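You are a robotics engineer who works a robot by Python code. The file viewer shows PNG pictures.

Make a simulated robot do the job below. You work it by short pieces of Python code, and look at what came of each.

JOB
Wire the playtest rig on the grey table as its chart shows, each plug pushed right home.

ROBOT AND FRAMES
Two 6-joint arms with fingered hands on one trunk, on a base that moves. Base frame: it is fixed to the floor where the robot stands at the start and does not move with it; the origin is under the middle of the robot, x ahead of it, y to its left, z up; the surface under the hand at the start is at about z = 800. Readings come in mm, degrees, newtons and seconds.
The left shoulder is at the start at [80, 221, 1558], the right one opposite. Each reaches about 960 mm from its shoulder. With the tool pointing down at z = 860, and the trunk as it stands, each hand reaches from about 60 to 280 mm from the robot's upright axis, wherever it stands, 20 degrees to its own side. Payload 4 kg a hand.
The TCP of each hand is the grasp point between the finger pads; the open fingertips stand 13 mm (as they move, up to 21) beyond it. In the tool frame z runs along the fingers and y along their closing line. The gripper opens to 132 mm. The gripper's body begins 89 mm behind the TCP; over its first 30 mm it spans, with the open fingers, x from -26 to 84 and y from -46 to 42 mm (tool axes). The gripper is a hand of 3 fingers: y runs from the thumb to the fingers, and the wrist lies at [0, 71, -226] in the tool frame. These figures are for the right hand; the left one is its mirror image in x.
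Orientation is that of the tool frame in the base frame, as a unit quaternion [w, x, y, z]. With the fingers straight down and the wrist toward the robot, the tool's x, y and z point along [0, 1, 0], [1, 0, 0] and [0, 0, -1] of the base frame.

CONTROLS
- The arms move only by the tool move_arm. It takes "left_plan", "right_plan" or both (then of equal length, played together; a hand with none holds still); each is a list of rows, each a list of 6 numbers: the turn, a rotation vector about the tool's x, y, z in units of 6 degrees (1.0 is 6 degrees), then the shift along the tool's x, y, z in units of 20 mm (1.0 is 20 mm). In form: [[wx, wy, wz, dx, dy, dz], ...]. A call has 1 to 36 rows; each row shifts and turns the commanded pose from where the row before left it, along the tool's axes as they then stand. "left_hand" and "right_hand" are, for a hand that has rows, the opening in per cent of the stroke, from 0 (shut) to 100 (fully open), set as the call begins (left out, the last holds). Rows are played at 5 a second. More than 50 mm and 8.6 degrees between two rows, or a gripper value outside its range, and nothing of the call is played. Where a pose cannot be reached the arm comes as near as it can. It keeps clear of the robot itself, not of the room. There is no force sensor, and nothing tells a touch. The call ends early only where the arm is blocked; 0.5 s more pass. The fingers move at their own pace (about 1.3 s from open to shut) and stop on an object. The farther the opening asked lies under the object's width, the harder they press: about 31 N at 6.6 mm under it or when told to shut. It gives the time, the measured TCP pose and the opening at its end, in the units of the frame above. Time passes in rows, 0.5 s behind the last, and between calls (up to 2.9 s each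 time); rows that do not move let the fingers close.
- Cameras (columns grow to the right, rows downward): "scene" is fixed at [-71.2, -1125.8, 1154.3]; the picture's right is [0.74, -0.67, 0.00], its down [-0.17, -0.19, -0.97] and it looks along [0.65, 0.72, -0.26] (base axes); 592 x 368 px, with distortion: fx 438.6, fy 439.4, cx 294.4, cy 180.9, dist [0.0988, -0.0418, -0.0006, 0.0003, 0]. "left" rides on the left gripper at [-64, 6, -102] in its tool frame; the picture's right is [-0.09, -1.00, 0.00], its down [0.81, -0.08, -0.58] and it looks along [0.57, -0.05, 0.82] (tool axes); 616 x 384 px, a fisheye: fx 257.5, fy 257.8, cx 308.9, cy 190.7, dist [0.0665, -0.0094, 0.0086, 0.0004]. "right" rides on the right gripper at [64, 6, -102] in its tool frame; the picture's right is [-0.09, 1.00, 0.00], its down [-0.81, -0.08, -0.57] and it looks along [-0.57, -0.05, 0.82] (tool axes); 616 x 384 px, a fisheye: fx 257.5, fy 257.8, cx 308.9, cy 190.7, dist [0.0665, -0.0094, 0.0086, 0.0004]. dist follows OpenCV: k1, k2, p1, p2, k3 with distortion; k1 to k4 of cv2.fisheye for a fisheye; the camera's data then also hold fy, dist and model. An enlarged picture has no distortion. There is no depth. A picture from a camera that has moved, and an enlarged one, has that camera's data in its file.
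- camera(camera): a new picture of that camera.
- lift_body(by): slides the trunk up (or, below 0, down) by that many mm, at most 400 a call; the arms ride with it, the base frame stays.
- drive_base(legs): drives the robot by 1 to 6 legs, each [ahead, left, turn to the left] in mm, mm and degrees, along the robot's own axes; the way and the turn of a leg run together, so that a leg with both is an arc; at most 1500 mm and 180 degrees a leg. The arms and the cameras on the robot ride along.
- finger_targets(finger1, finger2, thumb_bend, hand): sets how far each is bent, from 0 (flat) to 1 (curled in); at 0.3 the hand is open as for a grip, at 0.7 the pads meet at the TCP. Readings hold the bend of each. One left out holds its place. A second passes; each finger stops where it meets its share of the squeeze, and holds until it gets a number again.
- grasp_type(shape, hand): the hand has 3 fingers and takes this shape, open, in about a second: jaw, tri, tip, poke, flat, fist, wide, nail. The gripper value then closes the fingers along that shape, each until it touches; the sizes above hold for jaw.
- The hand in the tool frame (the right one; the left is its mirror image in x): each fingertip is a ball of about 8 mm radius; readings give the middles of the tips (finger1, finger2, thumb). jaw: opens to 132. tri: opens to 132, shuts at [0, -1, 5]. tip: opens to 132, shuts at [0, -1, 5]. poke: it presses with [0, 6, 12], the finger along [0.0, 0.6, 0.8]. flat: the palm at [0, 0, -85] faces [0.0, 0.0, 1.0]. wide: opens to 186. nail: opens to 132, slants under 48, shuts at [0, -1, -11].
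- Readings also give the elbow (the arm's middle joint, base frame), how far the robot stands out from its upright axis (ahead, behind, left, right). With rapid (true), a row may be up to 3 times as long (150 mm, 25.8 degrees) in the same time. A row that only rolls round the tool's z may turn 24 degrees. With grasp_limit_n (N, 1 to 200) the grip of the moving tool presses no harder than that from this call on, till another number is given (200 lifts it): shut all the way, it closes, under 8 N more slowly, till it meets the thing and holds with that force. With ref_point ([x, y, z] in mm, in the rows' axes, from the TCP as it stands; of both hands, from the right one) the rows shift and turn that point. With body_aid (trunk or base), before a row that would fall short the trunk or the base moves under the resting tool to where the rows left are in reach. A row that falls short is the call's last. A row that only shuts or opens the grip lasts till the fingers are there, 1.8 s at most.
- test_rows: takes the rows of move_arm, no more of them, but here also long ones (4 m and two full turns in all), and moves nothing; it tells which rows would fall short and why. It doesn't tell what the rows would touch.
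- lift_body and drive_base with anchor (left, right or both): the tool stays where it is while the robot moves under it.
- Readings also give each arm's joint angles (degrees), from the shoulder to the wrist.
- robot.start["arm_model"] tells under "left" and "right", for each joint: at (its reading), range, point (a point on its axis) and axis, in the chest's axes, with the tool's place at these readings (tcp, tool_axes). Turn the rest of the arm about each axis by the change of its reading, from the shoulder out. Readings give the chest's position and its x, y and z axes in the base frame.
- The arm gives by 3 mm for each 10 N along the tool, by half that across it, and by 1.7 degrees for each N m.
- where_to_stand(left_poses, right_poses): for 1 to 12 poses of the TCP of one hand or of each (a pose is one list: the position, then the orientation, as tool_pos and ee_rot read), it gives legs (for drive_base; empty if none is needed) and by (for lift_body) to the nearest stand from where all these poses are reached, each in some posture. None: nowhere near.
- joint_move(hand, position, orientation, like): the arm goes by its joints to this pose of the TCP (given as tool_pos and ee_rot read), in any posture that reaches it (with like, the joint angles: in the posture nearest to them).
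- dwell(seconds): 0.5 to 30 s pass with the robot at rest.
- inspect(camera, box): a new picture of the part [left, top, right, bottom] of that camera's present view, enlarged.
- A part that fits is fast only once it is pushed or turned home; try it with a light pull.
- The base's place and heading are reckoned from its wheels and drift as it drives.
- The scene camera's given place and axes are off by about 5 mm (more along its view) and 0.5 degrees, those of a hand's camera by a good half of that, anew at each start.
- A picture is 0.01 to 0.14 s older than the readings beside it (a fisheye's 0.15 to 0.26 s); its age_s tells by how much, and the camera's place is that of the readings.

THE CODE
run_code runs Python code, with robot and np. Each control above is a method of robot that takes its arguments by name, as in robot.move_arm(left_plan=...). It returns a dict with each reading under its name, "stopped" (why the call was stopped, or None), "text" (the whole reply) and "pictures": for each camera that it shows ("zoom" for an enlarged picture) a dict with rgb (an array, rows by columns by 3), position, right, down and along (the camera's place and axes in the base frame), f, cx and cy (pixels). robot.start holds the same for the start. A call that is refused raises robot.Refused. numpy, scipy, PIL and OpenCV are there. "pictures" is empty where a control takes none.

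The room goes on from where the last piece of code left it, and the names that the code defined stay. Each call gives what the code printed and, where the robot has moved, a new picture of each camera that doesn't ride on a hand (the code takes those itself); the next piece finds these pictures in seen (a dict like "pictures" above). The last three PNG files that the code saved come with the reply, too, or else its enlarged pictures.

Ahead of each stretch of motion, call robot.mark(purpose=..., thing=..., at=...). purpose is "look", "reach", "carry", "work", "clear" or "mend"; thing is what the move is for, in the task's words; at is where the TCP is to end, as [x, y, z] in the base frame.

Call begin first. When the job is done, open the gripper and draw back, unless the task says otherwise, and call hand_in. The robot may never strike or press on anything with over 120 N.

Request:
begin()

```text
The code runs in /workdir/runs/start0.
time_s: 0.0
left_tool_pos: [583.2, 91.6, 942.8]
left_ee_rot: [-0.001, 0.707, 0.707, -0.001]
left_finger_gap: 131.9
left_shape: jaw
left_bend: [0.3, 0.3, 0.3]
left_fingertips: [[-12.4, 73.7, 4.7], [11.5, 74.0, 5.6], [0.8, -75.1, 3.7]]
left_joint angles: [-12.7, 38.0, 0.0, 38.7, 9.0, -115.6, 13.7]
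left_elbow: [335.0, 163.5, 1287.8]
right_tool_pos: [600.6, -220.2, 941.0]
right_ee_rot: [0.0, 0.707, 0.707, -0.001]
right_finger_gap: 131.9
right_shape: jaw
right_bend: [0.3, 0.3, 0.3]
right_fingertips: [[11.8, 74.0, 5.1], [-11.8, 72.8, 5.3], [-0.5, -75.4, 4.0]]
right_joint angles: [0.0, 38.8, 0.0, 37.3, 0.0, -115.9, 0.0]
right_elbow: [345.1, -222.1, 1293.3]
trunk travel left (down, up): [-811.0, 29.0]
robot x, y, heading: [0.9, 0.8, 0.0]
stands out: [726.0, 290.0, 306.0, 293.0]
chest position: [5.1, -0.0, 1559.0]
chest axes: [[1.0, 0.0, -0.0035], [0.0, 1.0, 0.0004], [0.0035, -0.0004, 1.0]]
at 0 s; pictures: scene
```

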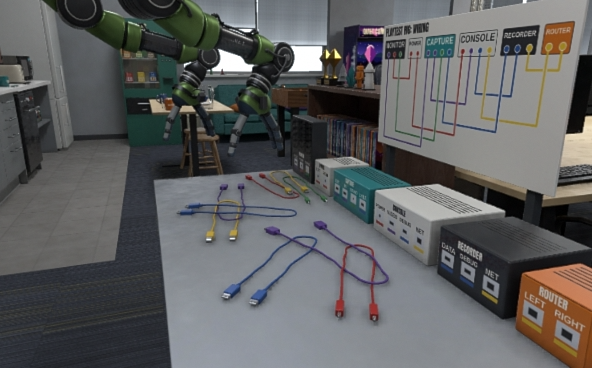

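```python
import numpy as np, cv2
from PIL import Image
print(robot.start.keys())
print(robot.start['arm_model'])
def save(p,name,scale=1):
    im=Image.fromarray(p['rgb'].astype(np.uint8))
    if scale!=1: im=im.resize((int(im.width*scale),int(im.height*scale)),Image.LANCZOS)
    im.save(name)
r=robot.inspect(camera='scene',box=[375,0,592,200]); p=r['pictures']['zoom']; print(p['rgb'].shape, {k:v for k,v in p.items() if k!='rgb'}); save(p,'chart.png')
L=robot.camera(camera='left')['pictures']['left']; save(L,'L.png',2)
R=robot.camera(camera='right')['pictures']['right']; save(R,'R.png',2)
print({k:v for k,v in L.items() if k!='rgb'})
print({k:v for k,v in R.items() if k!='rgb'})
```

```text
dict_keys(['stopped', 'text', 'time_s', 'left_tool_pos', 'left_ee_rot', 'left_finger_gap', 'left_shape', 'left_bend', 'left_fingertips', 'left_joint angles', 'left_elbow', 'right_tool_pos', 'right_ee_rot', 'right_finger_gap', 'right_shape', 'right_bend', 'right_fingertips', 'right_joint angles', 'right_elbow', 'trunk travel left (down, up)', 'robot x, y, heading', 'stands out', 'chest position', 'chest axes', 'pictures', 'arm_model'])
{'left': {'at': [-12.67, 38.03, 0.0, 38.7, 8.99, -115.63, 13.7], 'range': [[-107.0, 107.0], [-66.0, 124.0], [0.0, 0.0], [2.0, 147.0], [-164.0, 164.0], [-115.0, 115.0], [-172.0, 172.0]], 'point': [[74.1, 221.5, 103.9], [74.5, 221.4, 0.3], [142.4, 206.2, -88.0], [330.0, 164.1, -270.7], [425.7, 142.6, -332.4], [646.7, 92.9, -385.0], [602.0, 92.9, -438.9]], 'axis': [[-0.0035, 0.0004, 1.0], [-0.2194, -0.9756, -0.0004], [0.0, 0.0, 0.0], [-0.2194, -0.9756, -0.0004], [-0.9504, 0.2136, 0.226], [-0.1823, -0.9715, 0.1517], [0.6383, 0.0005, 0.7698]], 'slides': [False, False, False, False, False, False, False], 'tcp': [577.3, 92.8, -611.0], 'tool_axes': [[-0.0001,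 1.0, -0.0006], [1.0, 0.0001, 0.0058], [0.0058, -0.0006, -1.0]]}, 'right': {'at': [0.0, 38.78, 0.0, 37.28, 0.0, -115.93, 0.0], 'range': [[-107.0, 107.0], [-66.0, 124.0], [0.0, 0.0], [2.0, 147.0], [-164.0, 164.0], [-115.0, 115.0], [-172.0, 172.0]], 'point': [[74.1, -220.2, 104.1], [74.5, -220.2, 0.5], [145.3, -220.3, -87.0], [339.9, -220.4, -267.1], [437.2, -220.4, -330.0], [663.1, -220.4, -385.2], [618.4, -220.4, -439.1]], 'axis': [[0.0035, -0.0004, -1.0], [-0.0001, -1.0, 0.0004], [0.0, 0.0, 0.0], [-0.0001, -1.0, 0.0004], [0.9714, -0.0001, -0.2375], [0.0, -1.0, 0.0004], [-0.6383, -0.0003, -0.7698]], 'slides': [False, False, False, False, False, False, False], 'tcp': [593.7, -220.5, -611.2], 'tool_axes': [[0.0, 1.0, -0.0004], [1.0, 0.0, 0.0059], [0.0059, -0.0004, -1.0]]}}
(373, 592, 3) {'position': array([  -71.2, -1125.8,  1154.3]), 'right': array([ 0.7422, -0.6702,  0.    ]), 'down': array([-0.171 , -0.1893, -0.9669]), 'along': array([ 0.6481,  0.7176, -0.2551]), 'f': 834.0, 'cx': 33.8, 'cy': 337.0, 'age_s': 0.049}
{'position': array([ 590.4,   28.6, 1043.8]), 'right': array([-9.957e-01, -9.310e-02,  5.000e-04]), 'down': array([-0.0758,  0.8144,  0.5753]), 'along': array([-0.054 ,  0.5728, -0.8179]), 'f': 257.5, 'cx': 308.9, 'cy': 190.7, 'fy': 257.8, 'dist': array([ 0.0665, -0.0094,  0.0086,  0.0004]), 'model': 'fisheye', 'age_s': 0.178}
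{'position': array([ 606.3, -156.9, 1044. ]), 'right': array([ 0.9955, -0.0943, -0.0029]), 'down': array([-0.0755, -0.8139,  0.5761]), 'along': array([-0.0567, -0.5733, -0.8174]), 'f': 257.5, 'cx': 308.9, 'cy': 190.7, 'fy': 257.8, 'dist': array([ 0.0665, -0.0094,  0.0086,  0.0004]), 'model': 'fisheye', 'age_s': 0.177}
at 0 s; pictures: chart.png, L.png, R.png
```

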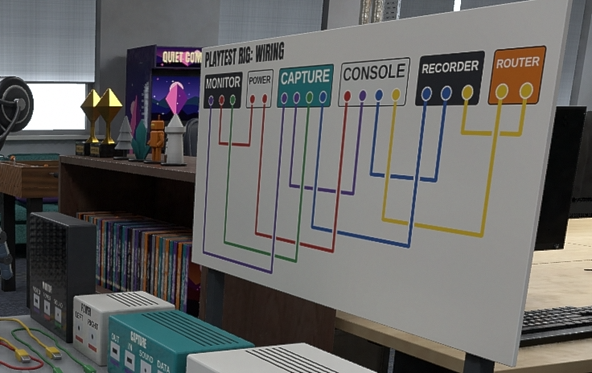

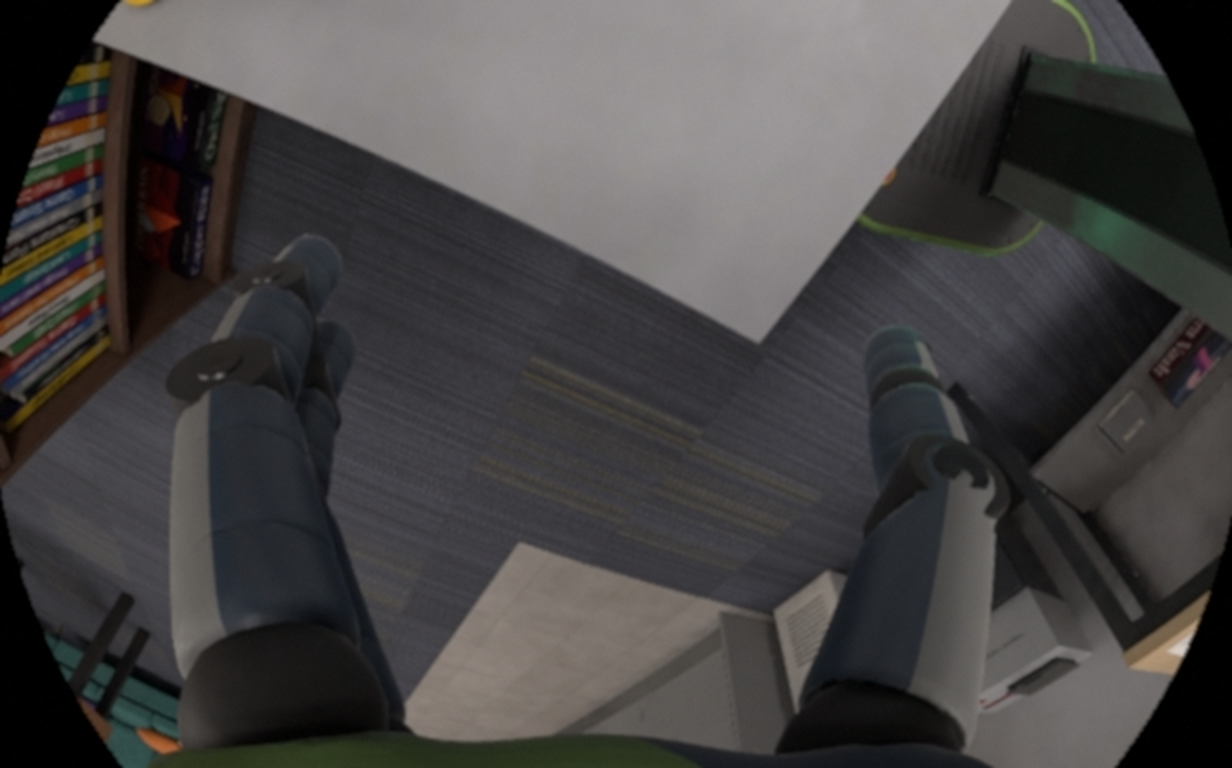

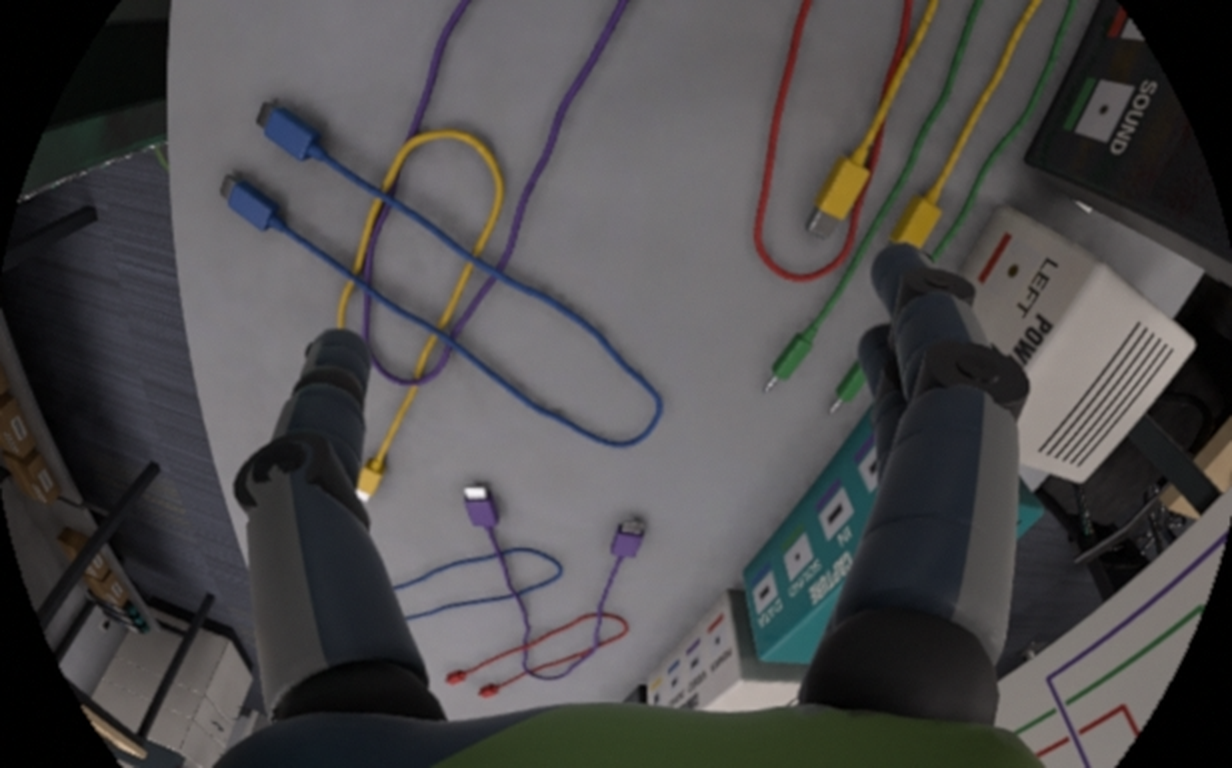

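```python
def zoom(cam,box,name=None,scale=2):
    p=robot.inspect(camera=cam,box=[int(b) for b in box])['pictures']['zoom']
    if name: save(p,name,scale)
    return p
Z={}
Z['c1']=zoom('scene',[378,20,490,160],'a.png')
Z['c2']=zoom('scene',[455,10,585,160],'b.png')
Z['t']=zoom('scene',[150,100,592,368],'c.png')
for k in Z: print(Z[k]['rgb'].shape)
```

```text
(373, 592, 3)
(373, 592, 3)
(373, 592, 3)
at 0 s; pictures: a.png, b.png, c.png
```

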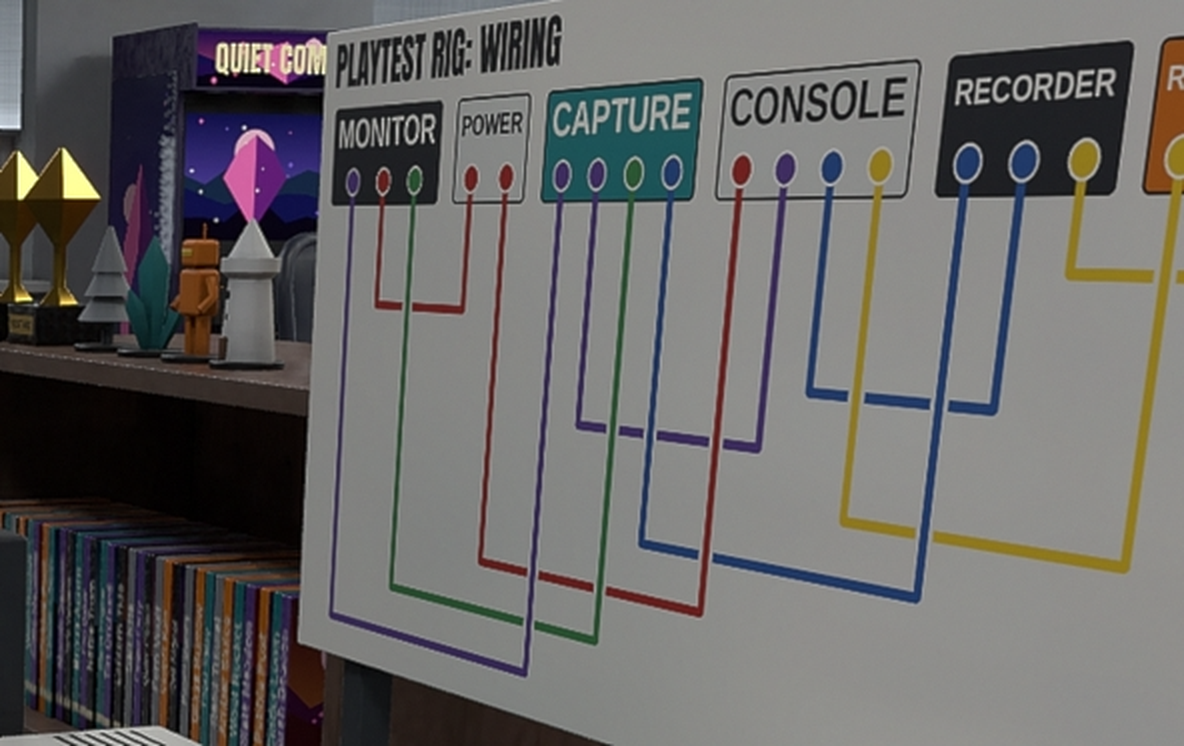

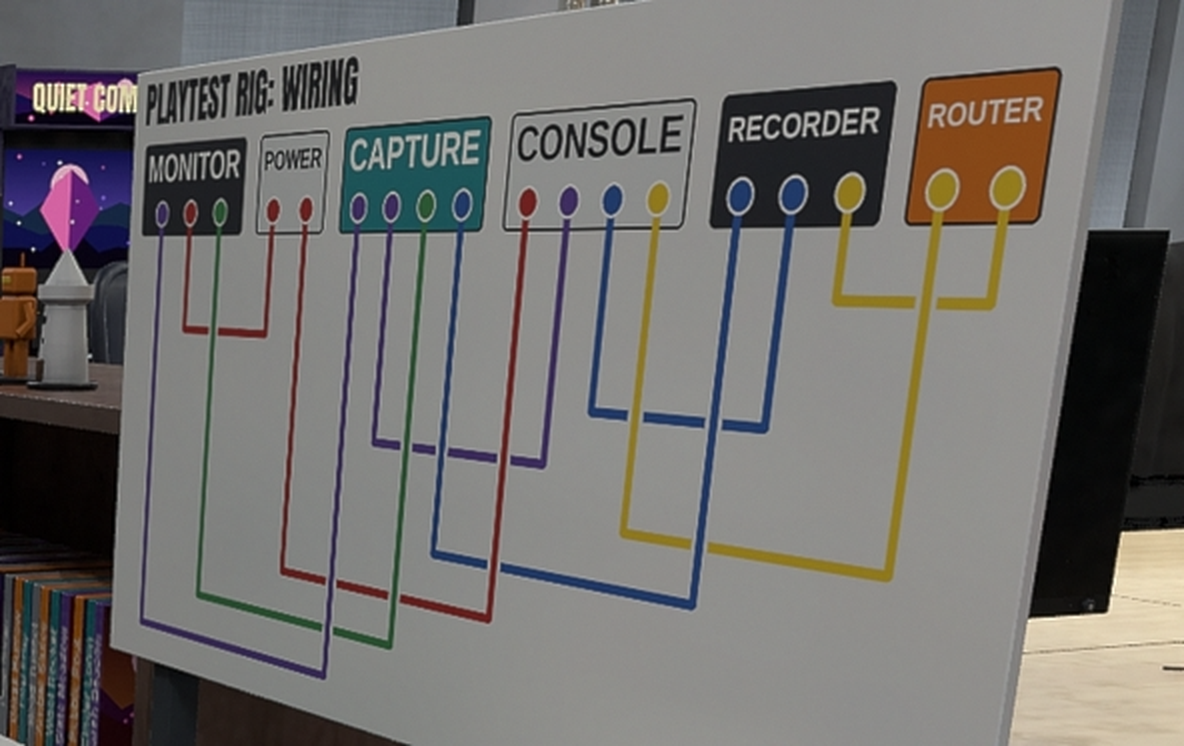

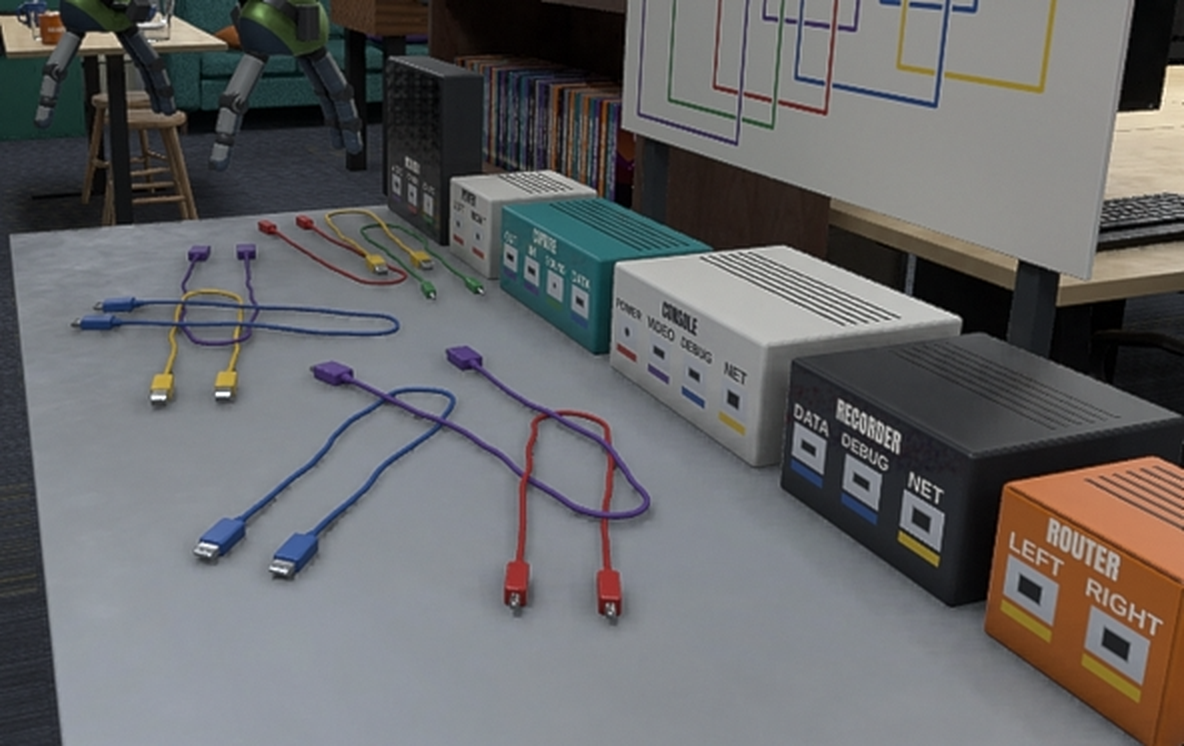

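```python
Z['b1']=zoom('scene',[210,270,290,320],'a.png')
Z['b2']=zoom('scene',[320,285,400,335],'b.png')
Z['b3']=zoom('scene',[430,230,592,368],'c.png')
```

```text
at 0 s; pictures: a.png, b.png, c.png
```

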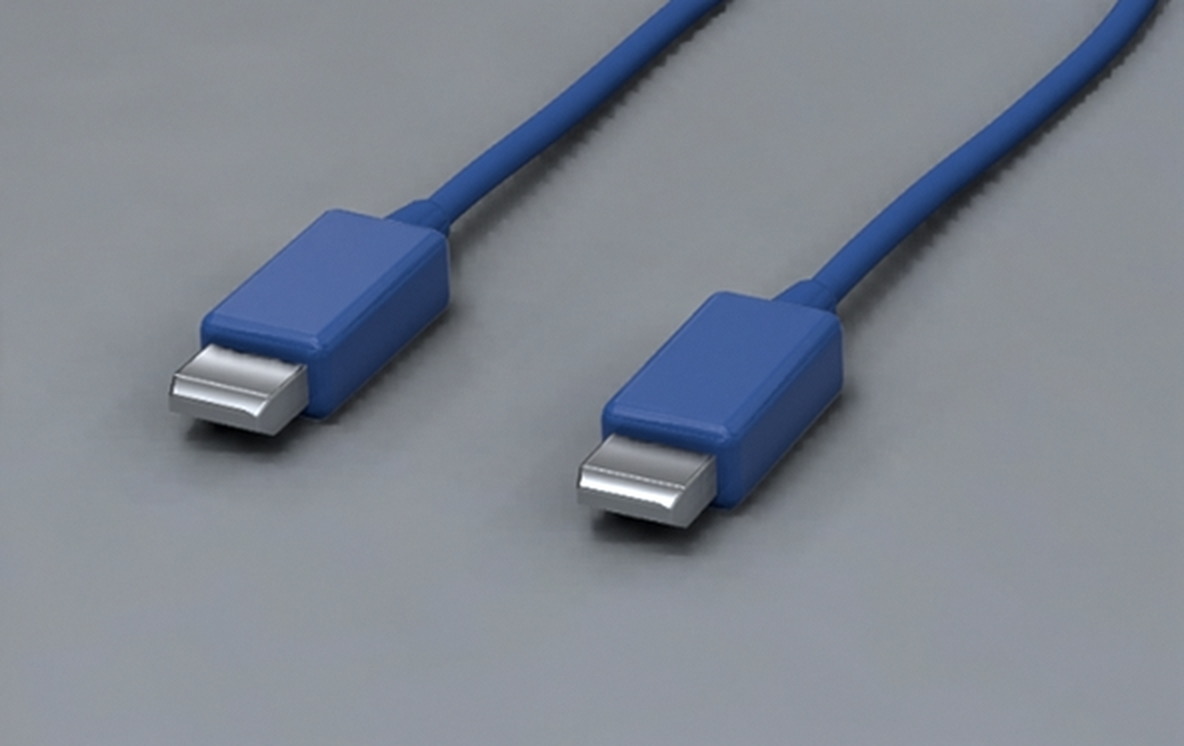

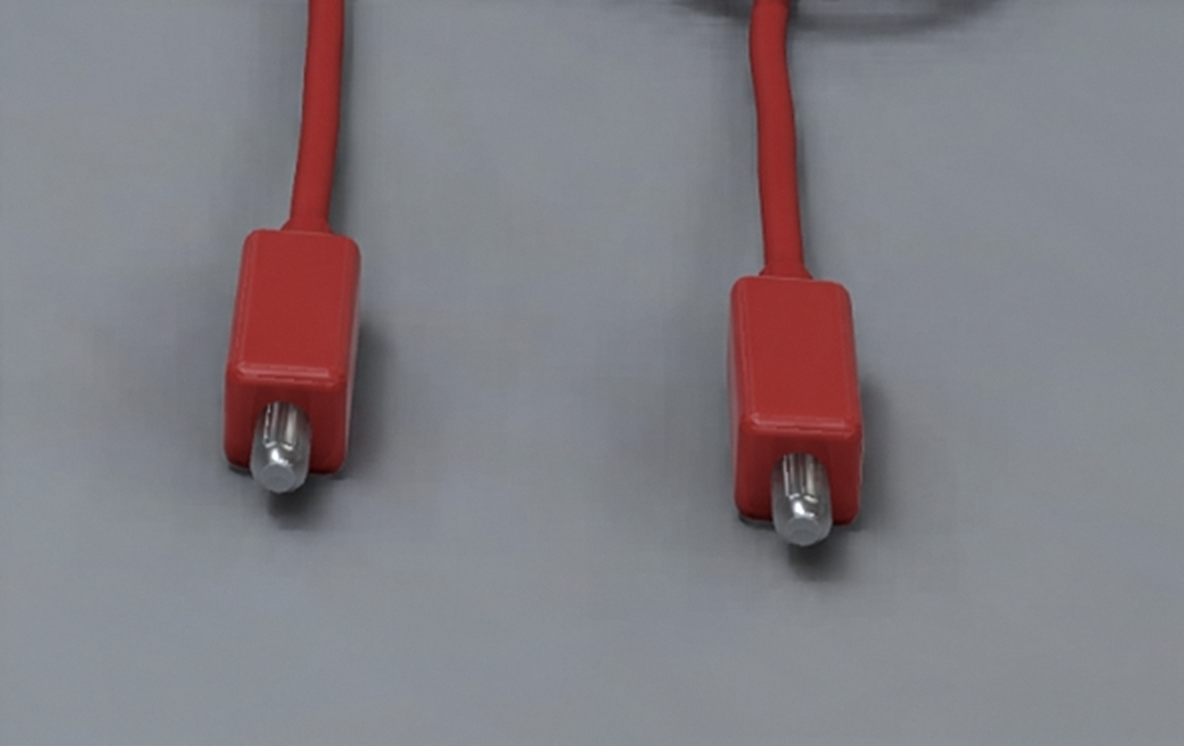

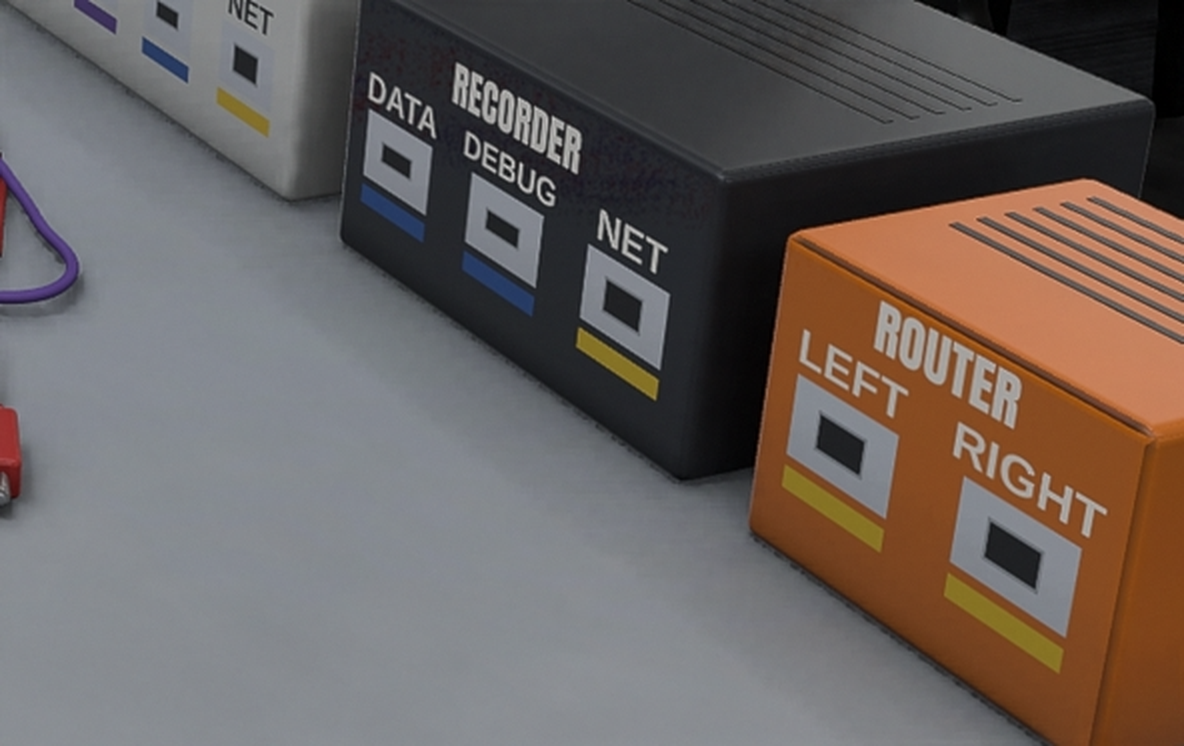

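```python
Z['b4']=zoom('scene',[170,175,270,245],'a.png')
Z['b5']=zoom('scene',[240,160,340,215],'b.png')
Z['b6']=zoom('scene',[325,165,445,265],'c.png')
```

```text
at 0 s; pictures: a.png, b.png, c.png
```

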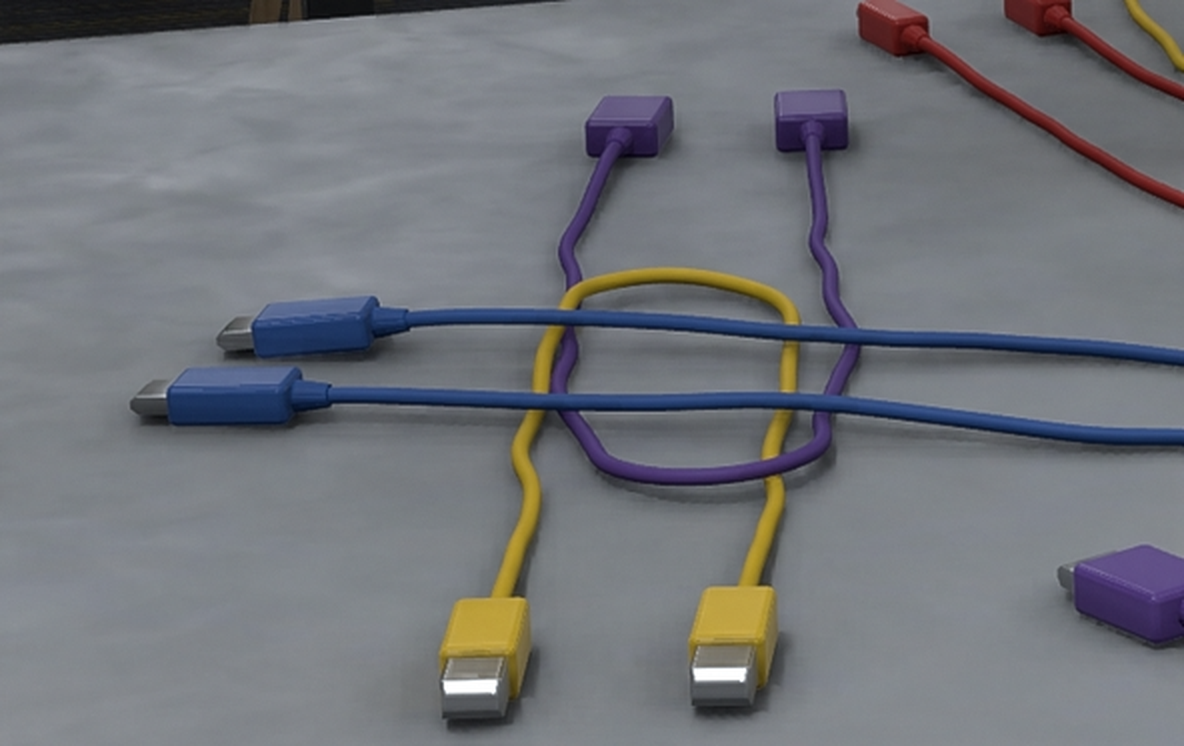

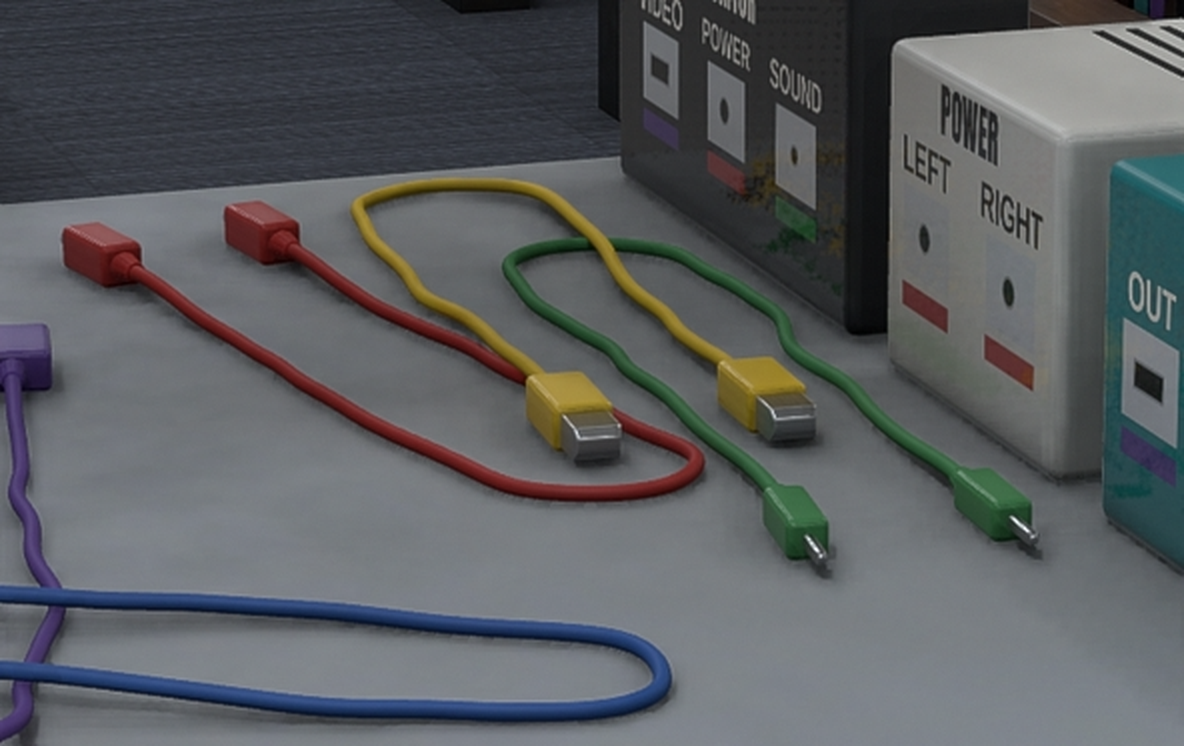

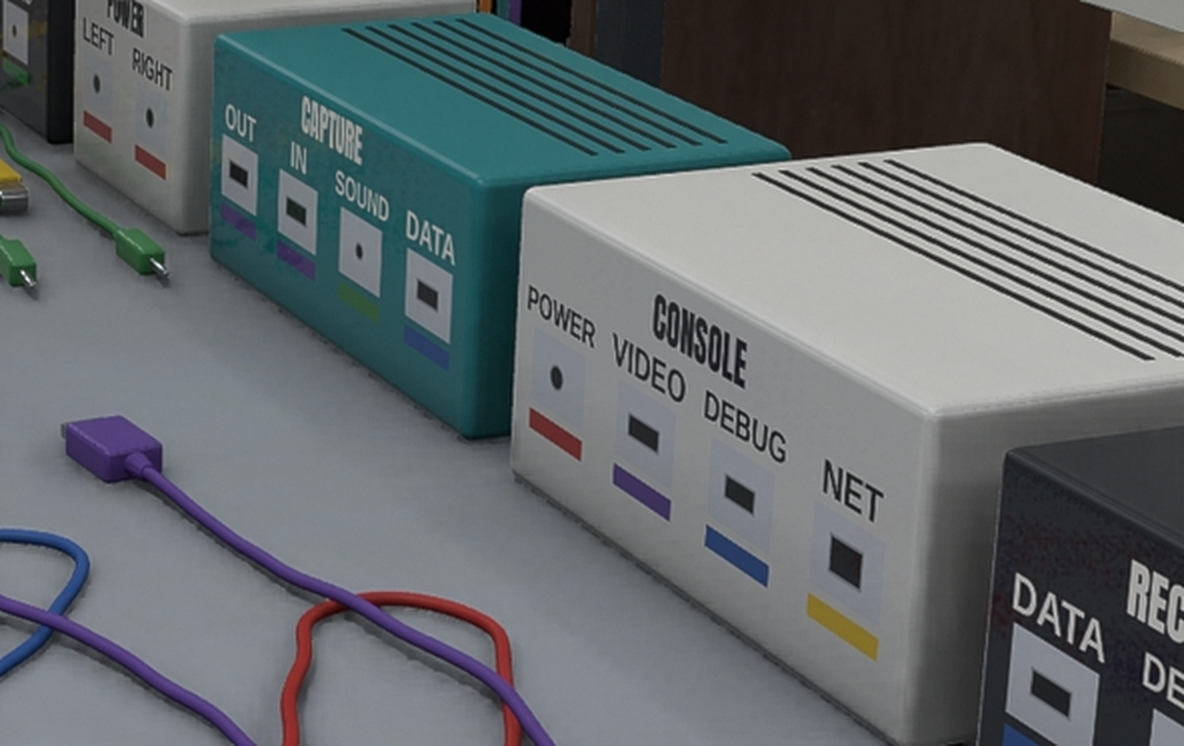

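```python
from scipy.spatial.transform import Rotation as Rot
from scipy.optimize import least_squares
np.set_printoptions(precision=2,suppress=True,linewidth=160)
def camR(p):
    M=np.array([p['right'],p['down'],p['along']],float).T
    u,_,vt=np.linalg.svd(M); return u@vt
def ray_c(p,u,v):
    fy=p.get('fy',p['f'])
    pt=np.array([[[u,v]]],float)
    K=np.array([[p['f'],0,p['cx']],[0,fy,p['cy']],[0,0,1.]])
    if p.get('model')=='fisheye':
        x=(u-p['cx'])/p['f']; y=(v-p['cy'])/fy; td=np.hypot(x,y); k=p['dist']; t=td
        for _ in range(20):
            t=td/(1+k[0]*t**2+k[1]*t**4+k[2]*t**6+k[3]*t**8)
        if td<1e-9: return np.array([0,0,1.])
        return np.array([np.sin(t)*x/td,np.sin(t)*y/td,np.cos(t)])
    if 'dist' in p:
        q=cv2.undistortPoints(pt,K,np.array(p['dist'],float))[0,0]
    else: q=[(u-p['cx'])/p['f'],(v-p['cy'])/fy]
    d=np.array([q[0],q[1],1.]); return d/np.linalg.norm(d)
def ray(p,u,v,s=1):
    if s!=1: u=(u+.5)/s-.5; v=(v+.5)/s-.5
    return np.array(p['position'],float), camR(p)@ray_c(p,u,v)
def onz(p,u,v,z,s=1):
    o,d=ray(p,u,v,s); return o+d*(z-o[2])/d[2]
def proj(p,X,s=1):
    X=np.atleast_2d(X); c=(X-p['position'])@camR(p); fy=p.get('fy',p['f'])
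    if p.get('model')=='fisheye':
        r=np.hypot(c[:,0],c[:,1]); t=np.arctan2(r,c[:,2]); k=p['dist']
        td=t*(1+k[0]*t**2+k[1]*t**4+k[2]*t**6+k[3]*t**8)
        x=c[:,0]/np.maximum(r,1e-9)*td; y=c[:,1]/np.maximum(r,1e-9)*td
    else:
        x=c[:,0]/c[:,2]; y=c[:,1]/c[:,2]
        if 'dist' in p:
            k1,k2,p1,p2,k3=p['dist']; r2=x*x+y*y; g=1+k1*r2+k2*r2**2+k3*r2**3
            x,y=x*g+2*p1*x*y+p2*(r2+2*x*x), y*g+p1*(r2+2*y*y)+2*p2*x*y
    uv=np.stack([p['f']*x+p['cx'],fy*y+p['cy']],1)
    return (uv+.5)*s-.5
def tri(rays):
    A=np.zeros((3,3));b=np.zeros(3)
    for o,d in rays:
        P=np.eye(3)-np.outer(d,d);A+=P;b+=P@o
    X=np.linalg.solve(A,b)
    return X,[round(float(np.linalg.norm(np.cross(X-o,d))),2) for o,d in rays]
S0=robot.start['pictures']['scene']; print({k:v for k,v in S0.items() if k!='rgb'})
R0=R;L0=L
print('green tip1',tri([ray(Z['b5'],825,557,2),ray(R0,768,388,2)]))
print('green tip2',tri([ray(Z['b5'],1033,540,2),ray(R0,833,409,2)]))
print('yellow tip',tri([ray(Z['b5'],597,448,2),ray(R0,817,230,2)]))
print('blue tip',tri([ray(Z['b4'],220,340,2),ray(R0,263,112,2)]))
print('blue tip2',tri([ray(Z['b4'],133,404,2),ray(R0,226,185,2)]))
print('sound',tri([ray(Z['b5'],794,155,2),ray(R0,1103,109,2)]))
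print('powL',tri([ray(Z['b5'],924,239,2),ray(R0,1013,270,2)]))
print('capIN',tri([ray(Z['b6'],296,210,2),ray(R0,836,513,2)]))
print('capDATA',tri([ray(Z['b6'],427,293,2),ray(R0,764,594,2)]))
print('corner',tri([ray(Z['t'],10,234,2),ray(L0,760,343,2)]))
```

```text
{'position': array([  -71.2, -1125.8,  1154.3]), 'right': array([ 0.74, -0.67,  0.  ]), 'down': array([-0.17, -0.19, -0.97]), 'along': array([ 0.65,  0.72, -0.26]), 'f': 438.6, 'cx': 294.4, 'cy': 180.9, 'fy': 439.4, 'dist': array([ 0.1 , -0.04, -0.  ,  0.  ,  0.  ]), 'model': 'radial', 'age_s': 0.049}
green tip1 (array([ 682.22, -342.7 ,  804.67]), [6.4, 6.4])
green tip2 (array([ 726.67, -364.01,  803.74]), [6.12, 6.12])
yellow tip (array([ 701.75, -245.67,  805.28]), [5.83, 5.83])
blue tip (array([ 435.03, -148.95,  806.4 ]), [2.18, 2.18])
blue tip2 (array([ 397.22, -178.47,  806.43]), [1.89, 1.89])
sound (array([ 838.13, -170.35,  839.51]), [6.38, 6.38])
powL (array([ 801.21, -255.35,  839.13]), [6.18, 6.18])
capIN (array([ 727.66, -423.42,  839.41]), [5.99, 5.99])
capDATA (array([ 687.65, -512.88,  840.38]), [5.64, 5.64])
corner (array([499.78, 162.28, 805.36]), [0.16, 0.16])
at 0 s; pictures: none, as the robot has not moved
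```

```python
TH=np.radians(-23.7)
def setframe(th):
    global TH,U,V,RT
    TH=th;U=np.array([np.cos(th),np.sin(th),0]);V=np.array([-np.sin(th),np.cos(th),0]);RT=np.array([U,V,[0,0,1.]]).T
setframe(TH)
def T2B(x): return np.asarray(x,float)@RT.T
def B2T(x): return np.asarray(x,float)@RT
def ortho(ps,u0,u1,v0,v1,z,res=1.0,grid=50,name=None):
    # picture: up = +u, left = +v
    us=np.arange(u1,u0,-res);vs=np.arange(v1,v0,-res)
    UU,VV=np.meshgrid(us,vs,indexing='ij')
    X=T2B(np.stack([UU.ravel(),VV.ravel(),np.full(UU.size,z)],1))
    out=np.zeros(UU.shape+(3,),np.uint8)
    for p in ps:
        uv=proj(p,X).astype(np.float32).reshape(UU.shape+(2,))
        h,w=p['rgb'].shape[:2]
        ok=(uv[...,0]>=0)&(uv[...,0]<=w-1)&(uv[...,1]>=0)&(uv[...,1]<=h-1)
        if p.get('model')!='fisheye': ok&=(((X-p['position'])@p['along'])>0).reshape(UU.shape)
        im=cv2.remap(np.ascontiguousarray(p['rgb']).astype(np.uint8),uv[...,0],uv[...,1],cv2.INTER_CUBIC)
        out[ok]=im[ok]
    if grid:
        o2=out.copy()
        for u in np.arange(np.ceil(u0/grid)*grid,u1,grid):
            y=int(round((u1-u)/res));cv2.line(o2,(0,y),(out.shape[1],y),(255,255,255),1)
        for v in np.arange(np.ceil(v0/grid)*grid,v1,grid):
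            x=int(round((v1-v)/res));cv2.line(o2,(x,0),(x,out.shape[0]),(255,255,255),1)
        out=cv2.addWeighted(out,.8,o2,.2,0)
        for u in np.arange(np.ceil(u0/grid)*grid,u1,grid):
            y=int(round((u1-u)/res));cv2.putText(out,str(int(u)),(2,y-2),0,.4,(255,255,0),1)
        for v in np.arange(np.ceil(v0/grid)*grid,v1,grid):
            x=int(round((v1-v)/res));cv2.putText(out,str(int(v)),(x+2,12),0,.4,(255,255,0),1)
    if name: Image.fromarray(out).save(name)
    return out
ortho([S0,Z['t'],Z['b4'],Z['b5'],Z['b6']],350,950,-800,400,803,res=0.85,name='a.png')
ortho([L0,R0],350,950,-800,400,803,res=0.85,name='b.png');
```

```text
at 0 s; pictures: a.png, b.png
```

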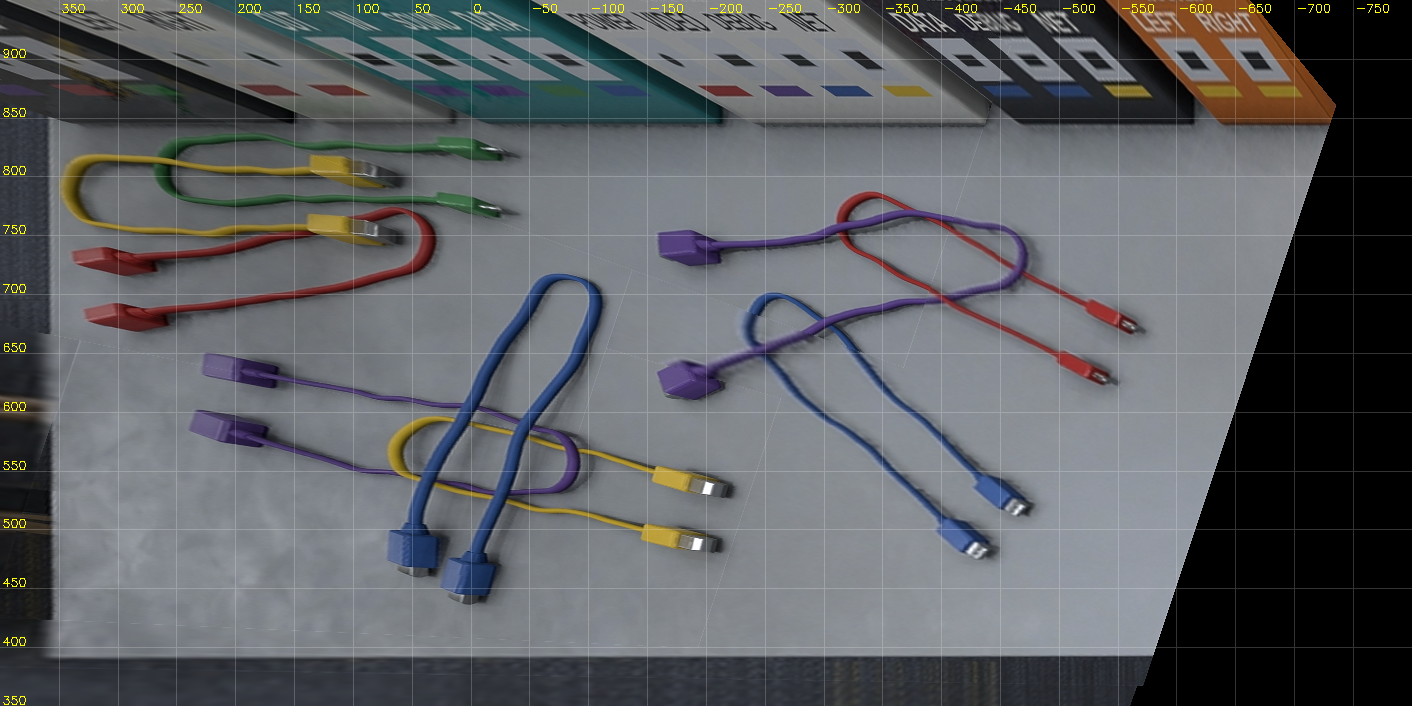

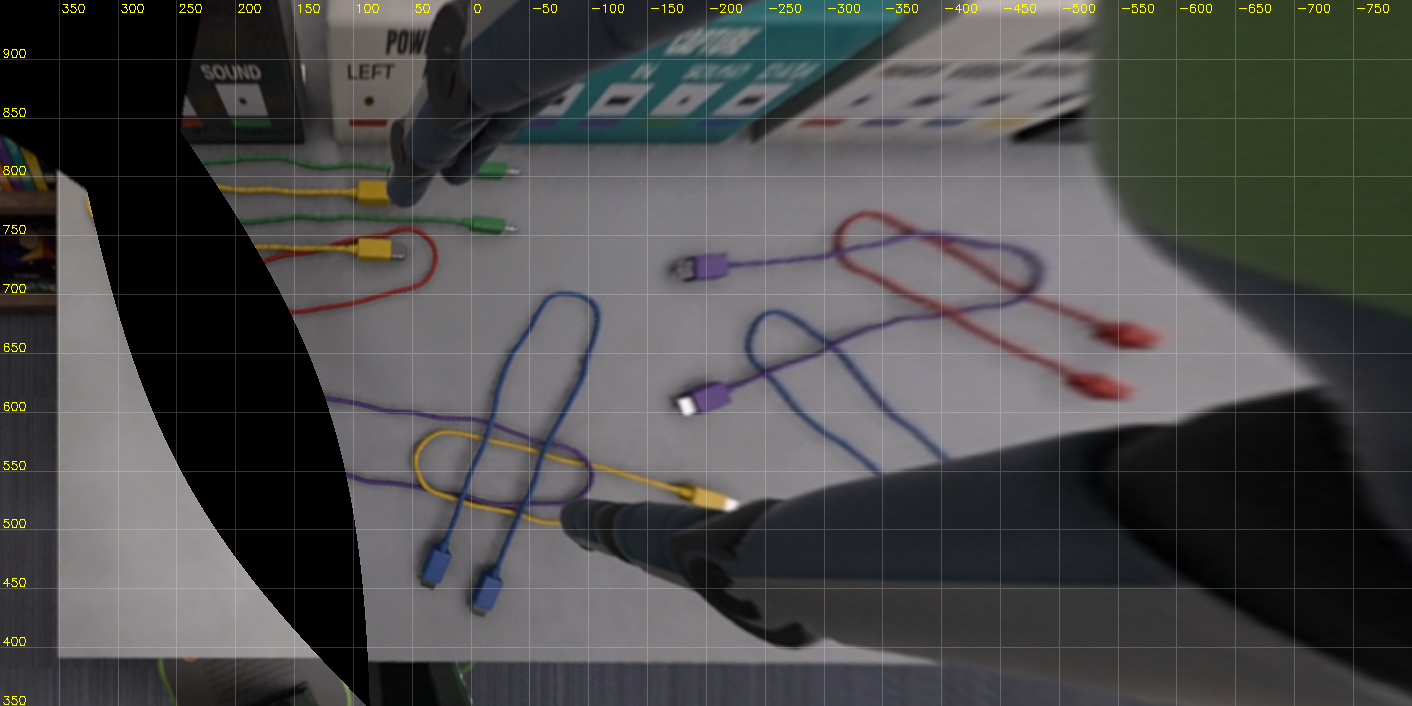

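```python
AM=robot.start['arm_model']
def fk(h,q):
    m=AM[h];Rr=np.eye(3);t=np.zeros(3);pts=[]
    for i in range(7):
        p=np.array(m['point'][i]);pts.append(Rr@p+t)
        a=np.array(m['axis'][i])
        if np.linalg.norm(a)<.5: continue
        Ri=Rot.from_rotvec(a/np.linalg.norm(a)*np.radians(q[i]-m['at'][i])).as_matrix()
        t=Rr@(p-Ri@p)+t;Rr=Rr@Ri
    return Rr@np.array(m['tcp'])+t, Rr@np.array(m['tool_axes']).T, pts
idx=[0,1,3,4,5,6]
def ik(h,pos,Rm,q0):
    rg=np.array(AM[h]['range'])[idx]
    def f(x):
        q=np.zeros(7);q[idx]=x;p,Rr,_=fk(h,q)
        return np.r_[(p-pos)/5,np.degrees(Rot.from_matrix(Rr@Rm.T).as_rotvec())]
    s=least_squares(f,np.clip(np.array(q0)[idx],rg[:,0]+.1,rg[:,1]-.1),bounds=(rg[:,0],rg[:,1]),max_nfev=40)
    q=np.zeros(7);q[idx]=s.x
    return q,np.linalg.norm(s.fun)
def toolR(h,yaw,tilt=0):
    # yaw: direction in which the plug points (0=+x, 90=+y); camera behind the plug; tilt>0: wrist leans back
    d=np.array([np.cos(np.radians(yaw)),np.sin(np.radians(yaw)),0]);t=np.radians(tilt)
    z=np.array([0,0,-1.])*np.cos(t)+d*np.sin(t); fw=d*np.cos(t)+np.array([0,0,1.])*np.sin(t)
    x=-fw if h=='right' else fw
    return np.array([x,np.cross(z,x),z]).T
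for H in (1500,1400,1300):
  for pos in ([720,-220,840],[450,-220,810]):
    print('H',H,pos)
    q=np.array(AM['right']['at'])
    for yaw in range(-90,241,30):
        q,e=ik('right',np.array(pos)-[0,0,H],toolR('right',yaw),q)
        print('  ',yaw,q[idx].round(0),round(e,1))
zoom('left',[400,0,616,180],'a.png');
```

```text
H 1500 [720, -220, 840]
   -90 [ -0.  52.  12.   0. -93.   0.] 18.5
   -60 [ -3.  51.  12. -17. -90. -23.] 17.4
   -30 [ -5.  51.  12. -32. -81. -45.] 14.4
   0 [ -6.  49.  12. -43. -67. -65.] 10.0
   30 [ -6.  48.  12. -48. -50. -86.] 5.3
   60 [  -3.   47.   12.  -43.  -31. -115.] 1.5
   90 [  -1.   52.    2.   -8.  -14. -172.] 1.5
   120 [  -6.   49.    2.  -26.   -6. -172.] 20.6
   150 [   5.   48.   12. -132.   50.  -94.] 5.3
   180 [   6.   49.   12. -137.   67. -115.] 10.0
   210 [   5.   51.   12. -148.   81. -135.] 14.3
   240 [   3.   51.   12. -163.   90. -157.] 17.4
H 1500 [450, -220, 810]
   -90 [  -0.   13.   63.    0. -115.    0.] 2.7
   -60 [  -5.   11.   67.  -18. -115.  -27.] 0.0
   -30 [  -9.    7.   72.  -31. -105.  -53.] 0.0
   0 [-11.   2.  79. -39. -90. -76.] 0.0
   30 [ -10.   -4.   85.  -40.  -71. -100.] 0.0
   60 [  -7.   -8.   90.  -29.  -51. -131.] 0.0
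   90 [  -3.  -10.   91.   -7.  -41. -172.] 2.9
   120 [ -17.  -14.   90.  -18.  -33. -172.] 22.8
   150 [ -27.  -19.   85.  -35.  -17. -172.] 40.2
   180 [  11.    2.   79. -141.   90. -104.] 0.0
   210 [   8.    7.   73. -149.  105. -127.] 0.0
   240 [   5.   11.   67. -162.  115. -152.] 0.0
H 1400 [720, -220, 840]
   -90 [  -0.   59.   12.    0. -104.    0.] 10.8
   -60 [  -3.   58.   12.  -17. -101.  -26.] 9.6
   -30 [ -5.  58.  12. -32. -91. -49.] 6.3
   0 [ -6.  57.  12. -41. -77. -71.] 1.5
   30 [ -6.  61.   2. -46. -56. -90.] 3.2
   60 [  -4.   60.    2.  -37.  -37. -121.] 7.4
   90 [  -1.   60.    2.   -7.  -27. -172.] 9.5
   120 [  -7.   57.    2.  -23.  -20. -172.] 26.0
   150 [   6.   61.    2. -134.   56.  -90.] 3.2
   180 [   6.   57.   12. -139.   77. -109.] 1.5
   210 [   5.   58.   12. -148.   91. -131.] 6.3
   240 [   3.   58.   12. -162.  101. -154.] 9.6
H 1400 [450, -220, 810]
   -90 [  -0.    4.   83.    0. -115.    0.] 18.7
   -60 [  -2.    4.   86.  -20. -115.  -35.] 14.7
   -30 [  -8.    4.   92.  -35. -115.  -63.] 4.0
   0 [ -11.   -0.   98.  -40. -103.  -87.] 0.0
   30 [ -10.   -6.  104.  -37.  -84. -111.] 0.0
   60 [  -7.  -10.  108.  -25.  -66. -140.] 0.0
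   90 [  -4.  -12.  110.   -7.  -58. -172.] 4.1
   120 [ -19.  -18.  110.  -16.  -49. -172.] 25.4
   150 [ -34.  -28.  110.  -30.  -34. -172.] 44.0
   180 [ -54.  -43.  114.  -43.  -25. -172.] 58.6
   210 [-107.  -66.  112.  -72.  -28. -134.] 60.6
   240 [-107.  -66.  109.  -55.  -18. -172.] 65.7
H 1300 [720, -220, 840]
   -90 [  -0.   66.   12.    0. -115.    0.] 5.1
   -60 [  -3.   66.   12.  -18. -111.  -29.] 3.8
   -30 [  -5.   65.   12.  -32. -101.  -54.] 0.3
   0 [ -6.  69.   2. -40. -82. -74.] 4.3
   30 [ -6.  69.   2. -41. -66. -98.] 9.8
   60 [  -4.   69.    2.  -30.  -49. -131.] 14.3
   90 [  -2.   68.    2.   -7.  -40. -172.] 16.5
   120 [  -8.   66.    2.  -20.  -34. -172.] 32.1
   150 [ -12.   58.    2.  -42.  -15. -172.] 51.8
   180 [   6.   69.    2. -140.   82. -106.] 4.3
   210 [   5.   65.   12. -148.  101. -126.] 0.3
   240 [   3.   66.   12. -162.  111. -151.] 3.8
H 1300 [450, -220, 810]
   -90 [  -0.   57.    2.    0. -115.    0.] 31.4
   -60 [  -4.   58.    2.  -17. -115.  -26.] 32.0
   -30 [  -9.   58.    2.  -31. -110.  -49.] 35.0
   0 [-12.  57.   2. -40. -98. -70.] 39.8
   30 [-13.  57.   2. -43. -82. -93.] 45.4
   60 [  -9.   57.    2.  -34.  -64. -125.] 50.5
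   90 [  -3.   58.    2.   -7.  -53. -172.] 53.0
   120 [ -13.   55.    2.  -17.  -49. -172.] 58.9
   150 [ -23.   48.    2.  -33.  -37. -172.] 70.2
   180 [  12.   57.    2. -140.   97. -110.] 39.8
   210 [   9.   58.    2. -149.  109. -131.] 35.0
   240 [   4.   58.    2. -163.  115. -154.] 32.0
at 0 s; pictures: a.png
```

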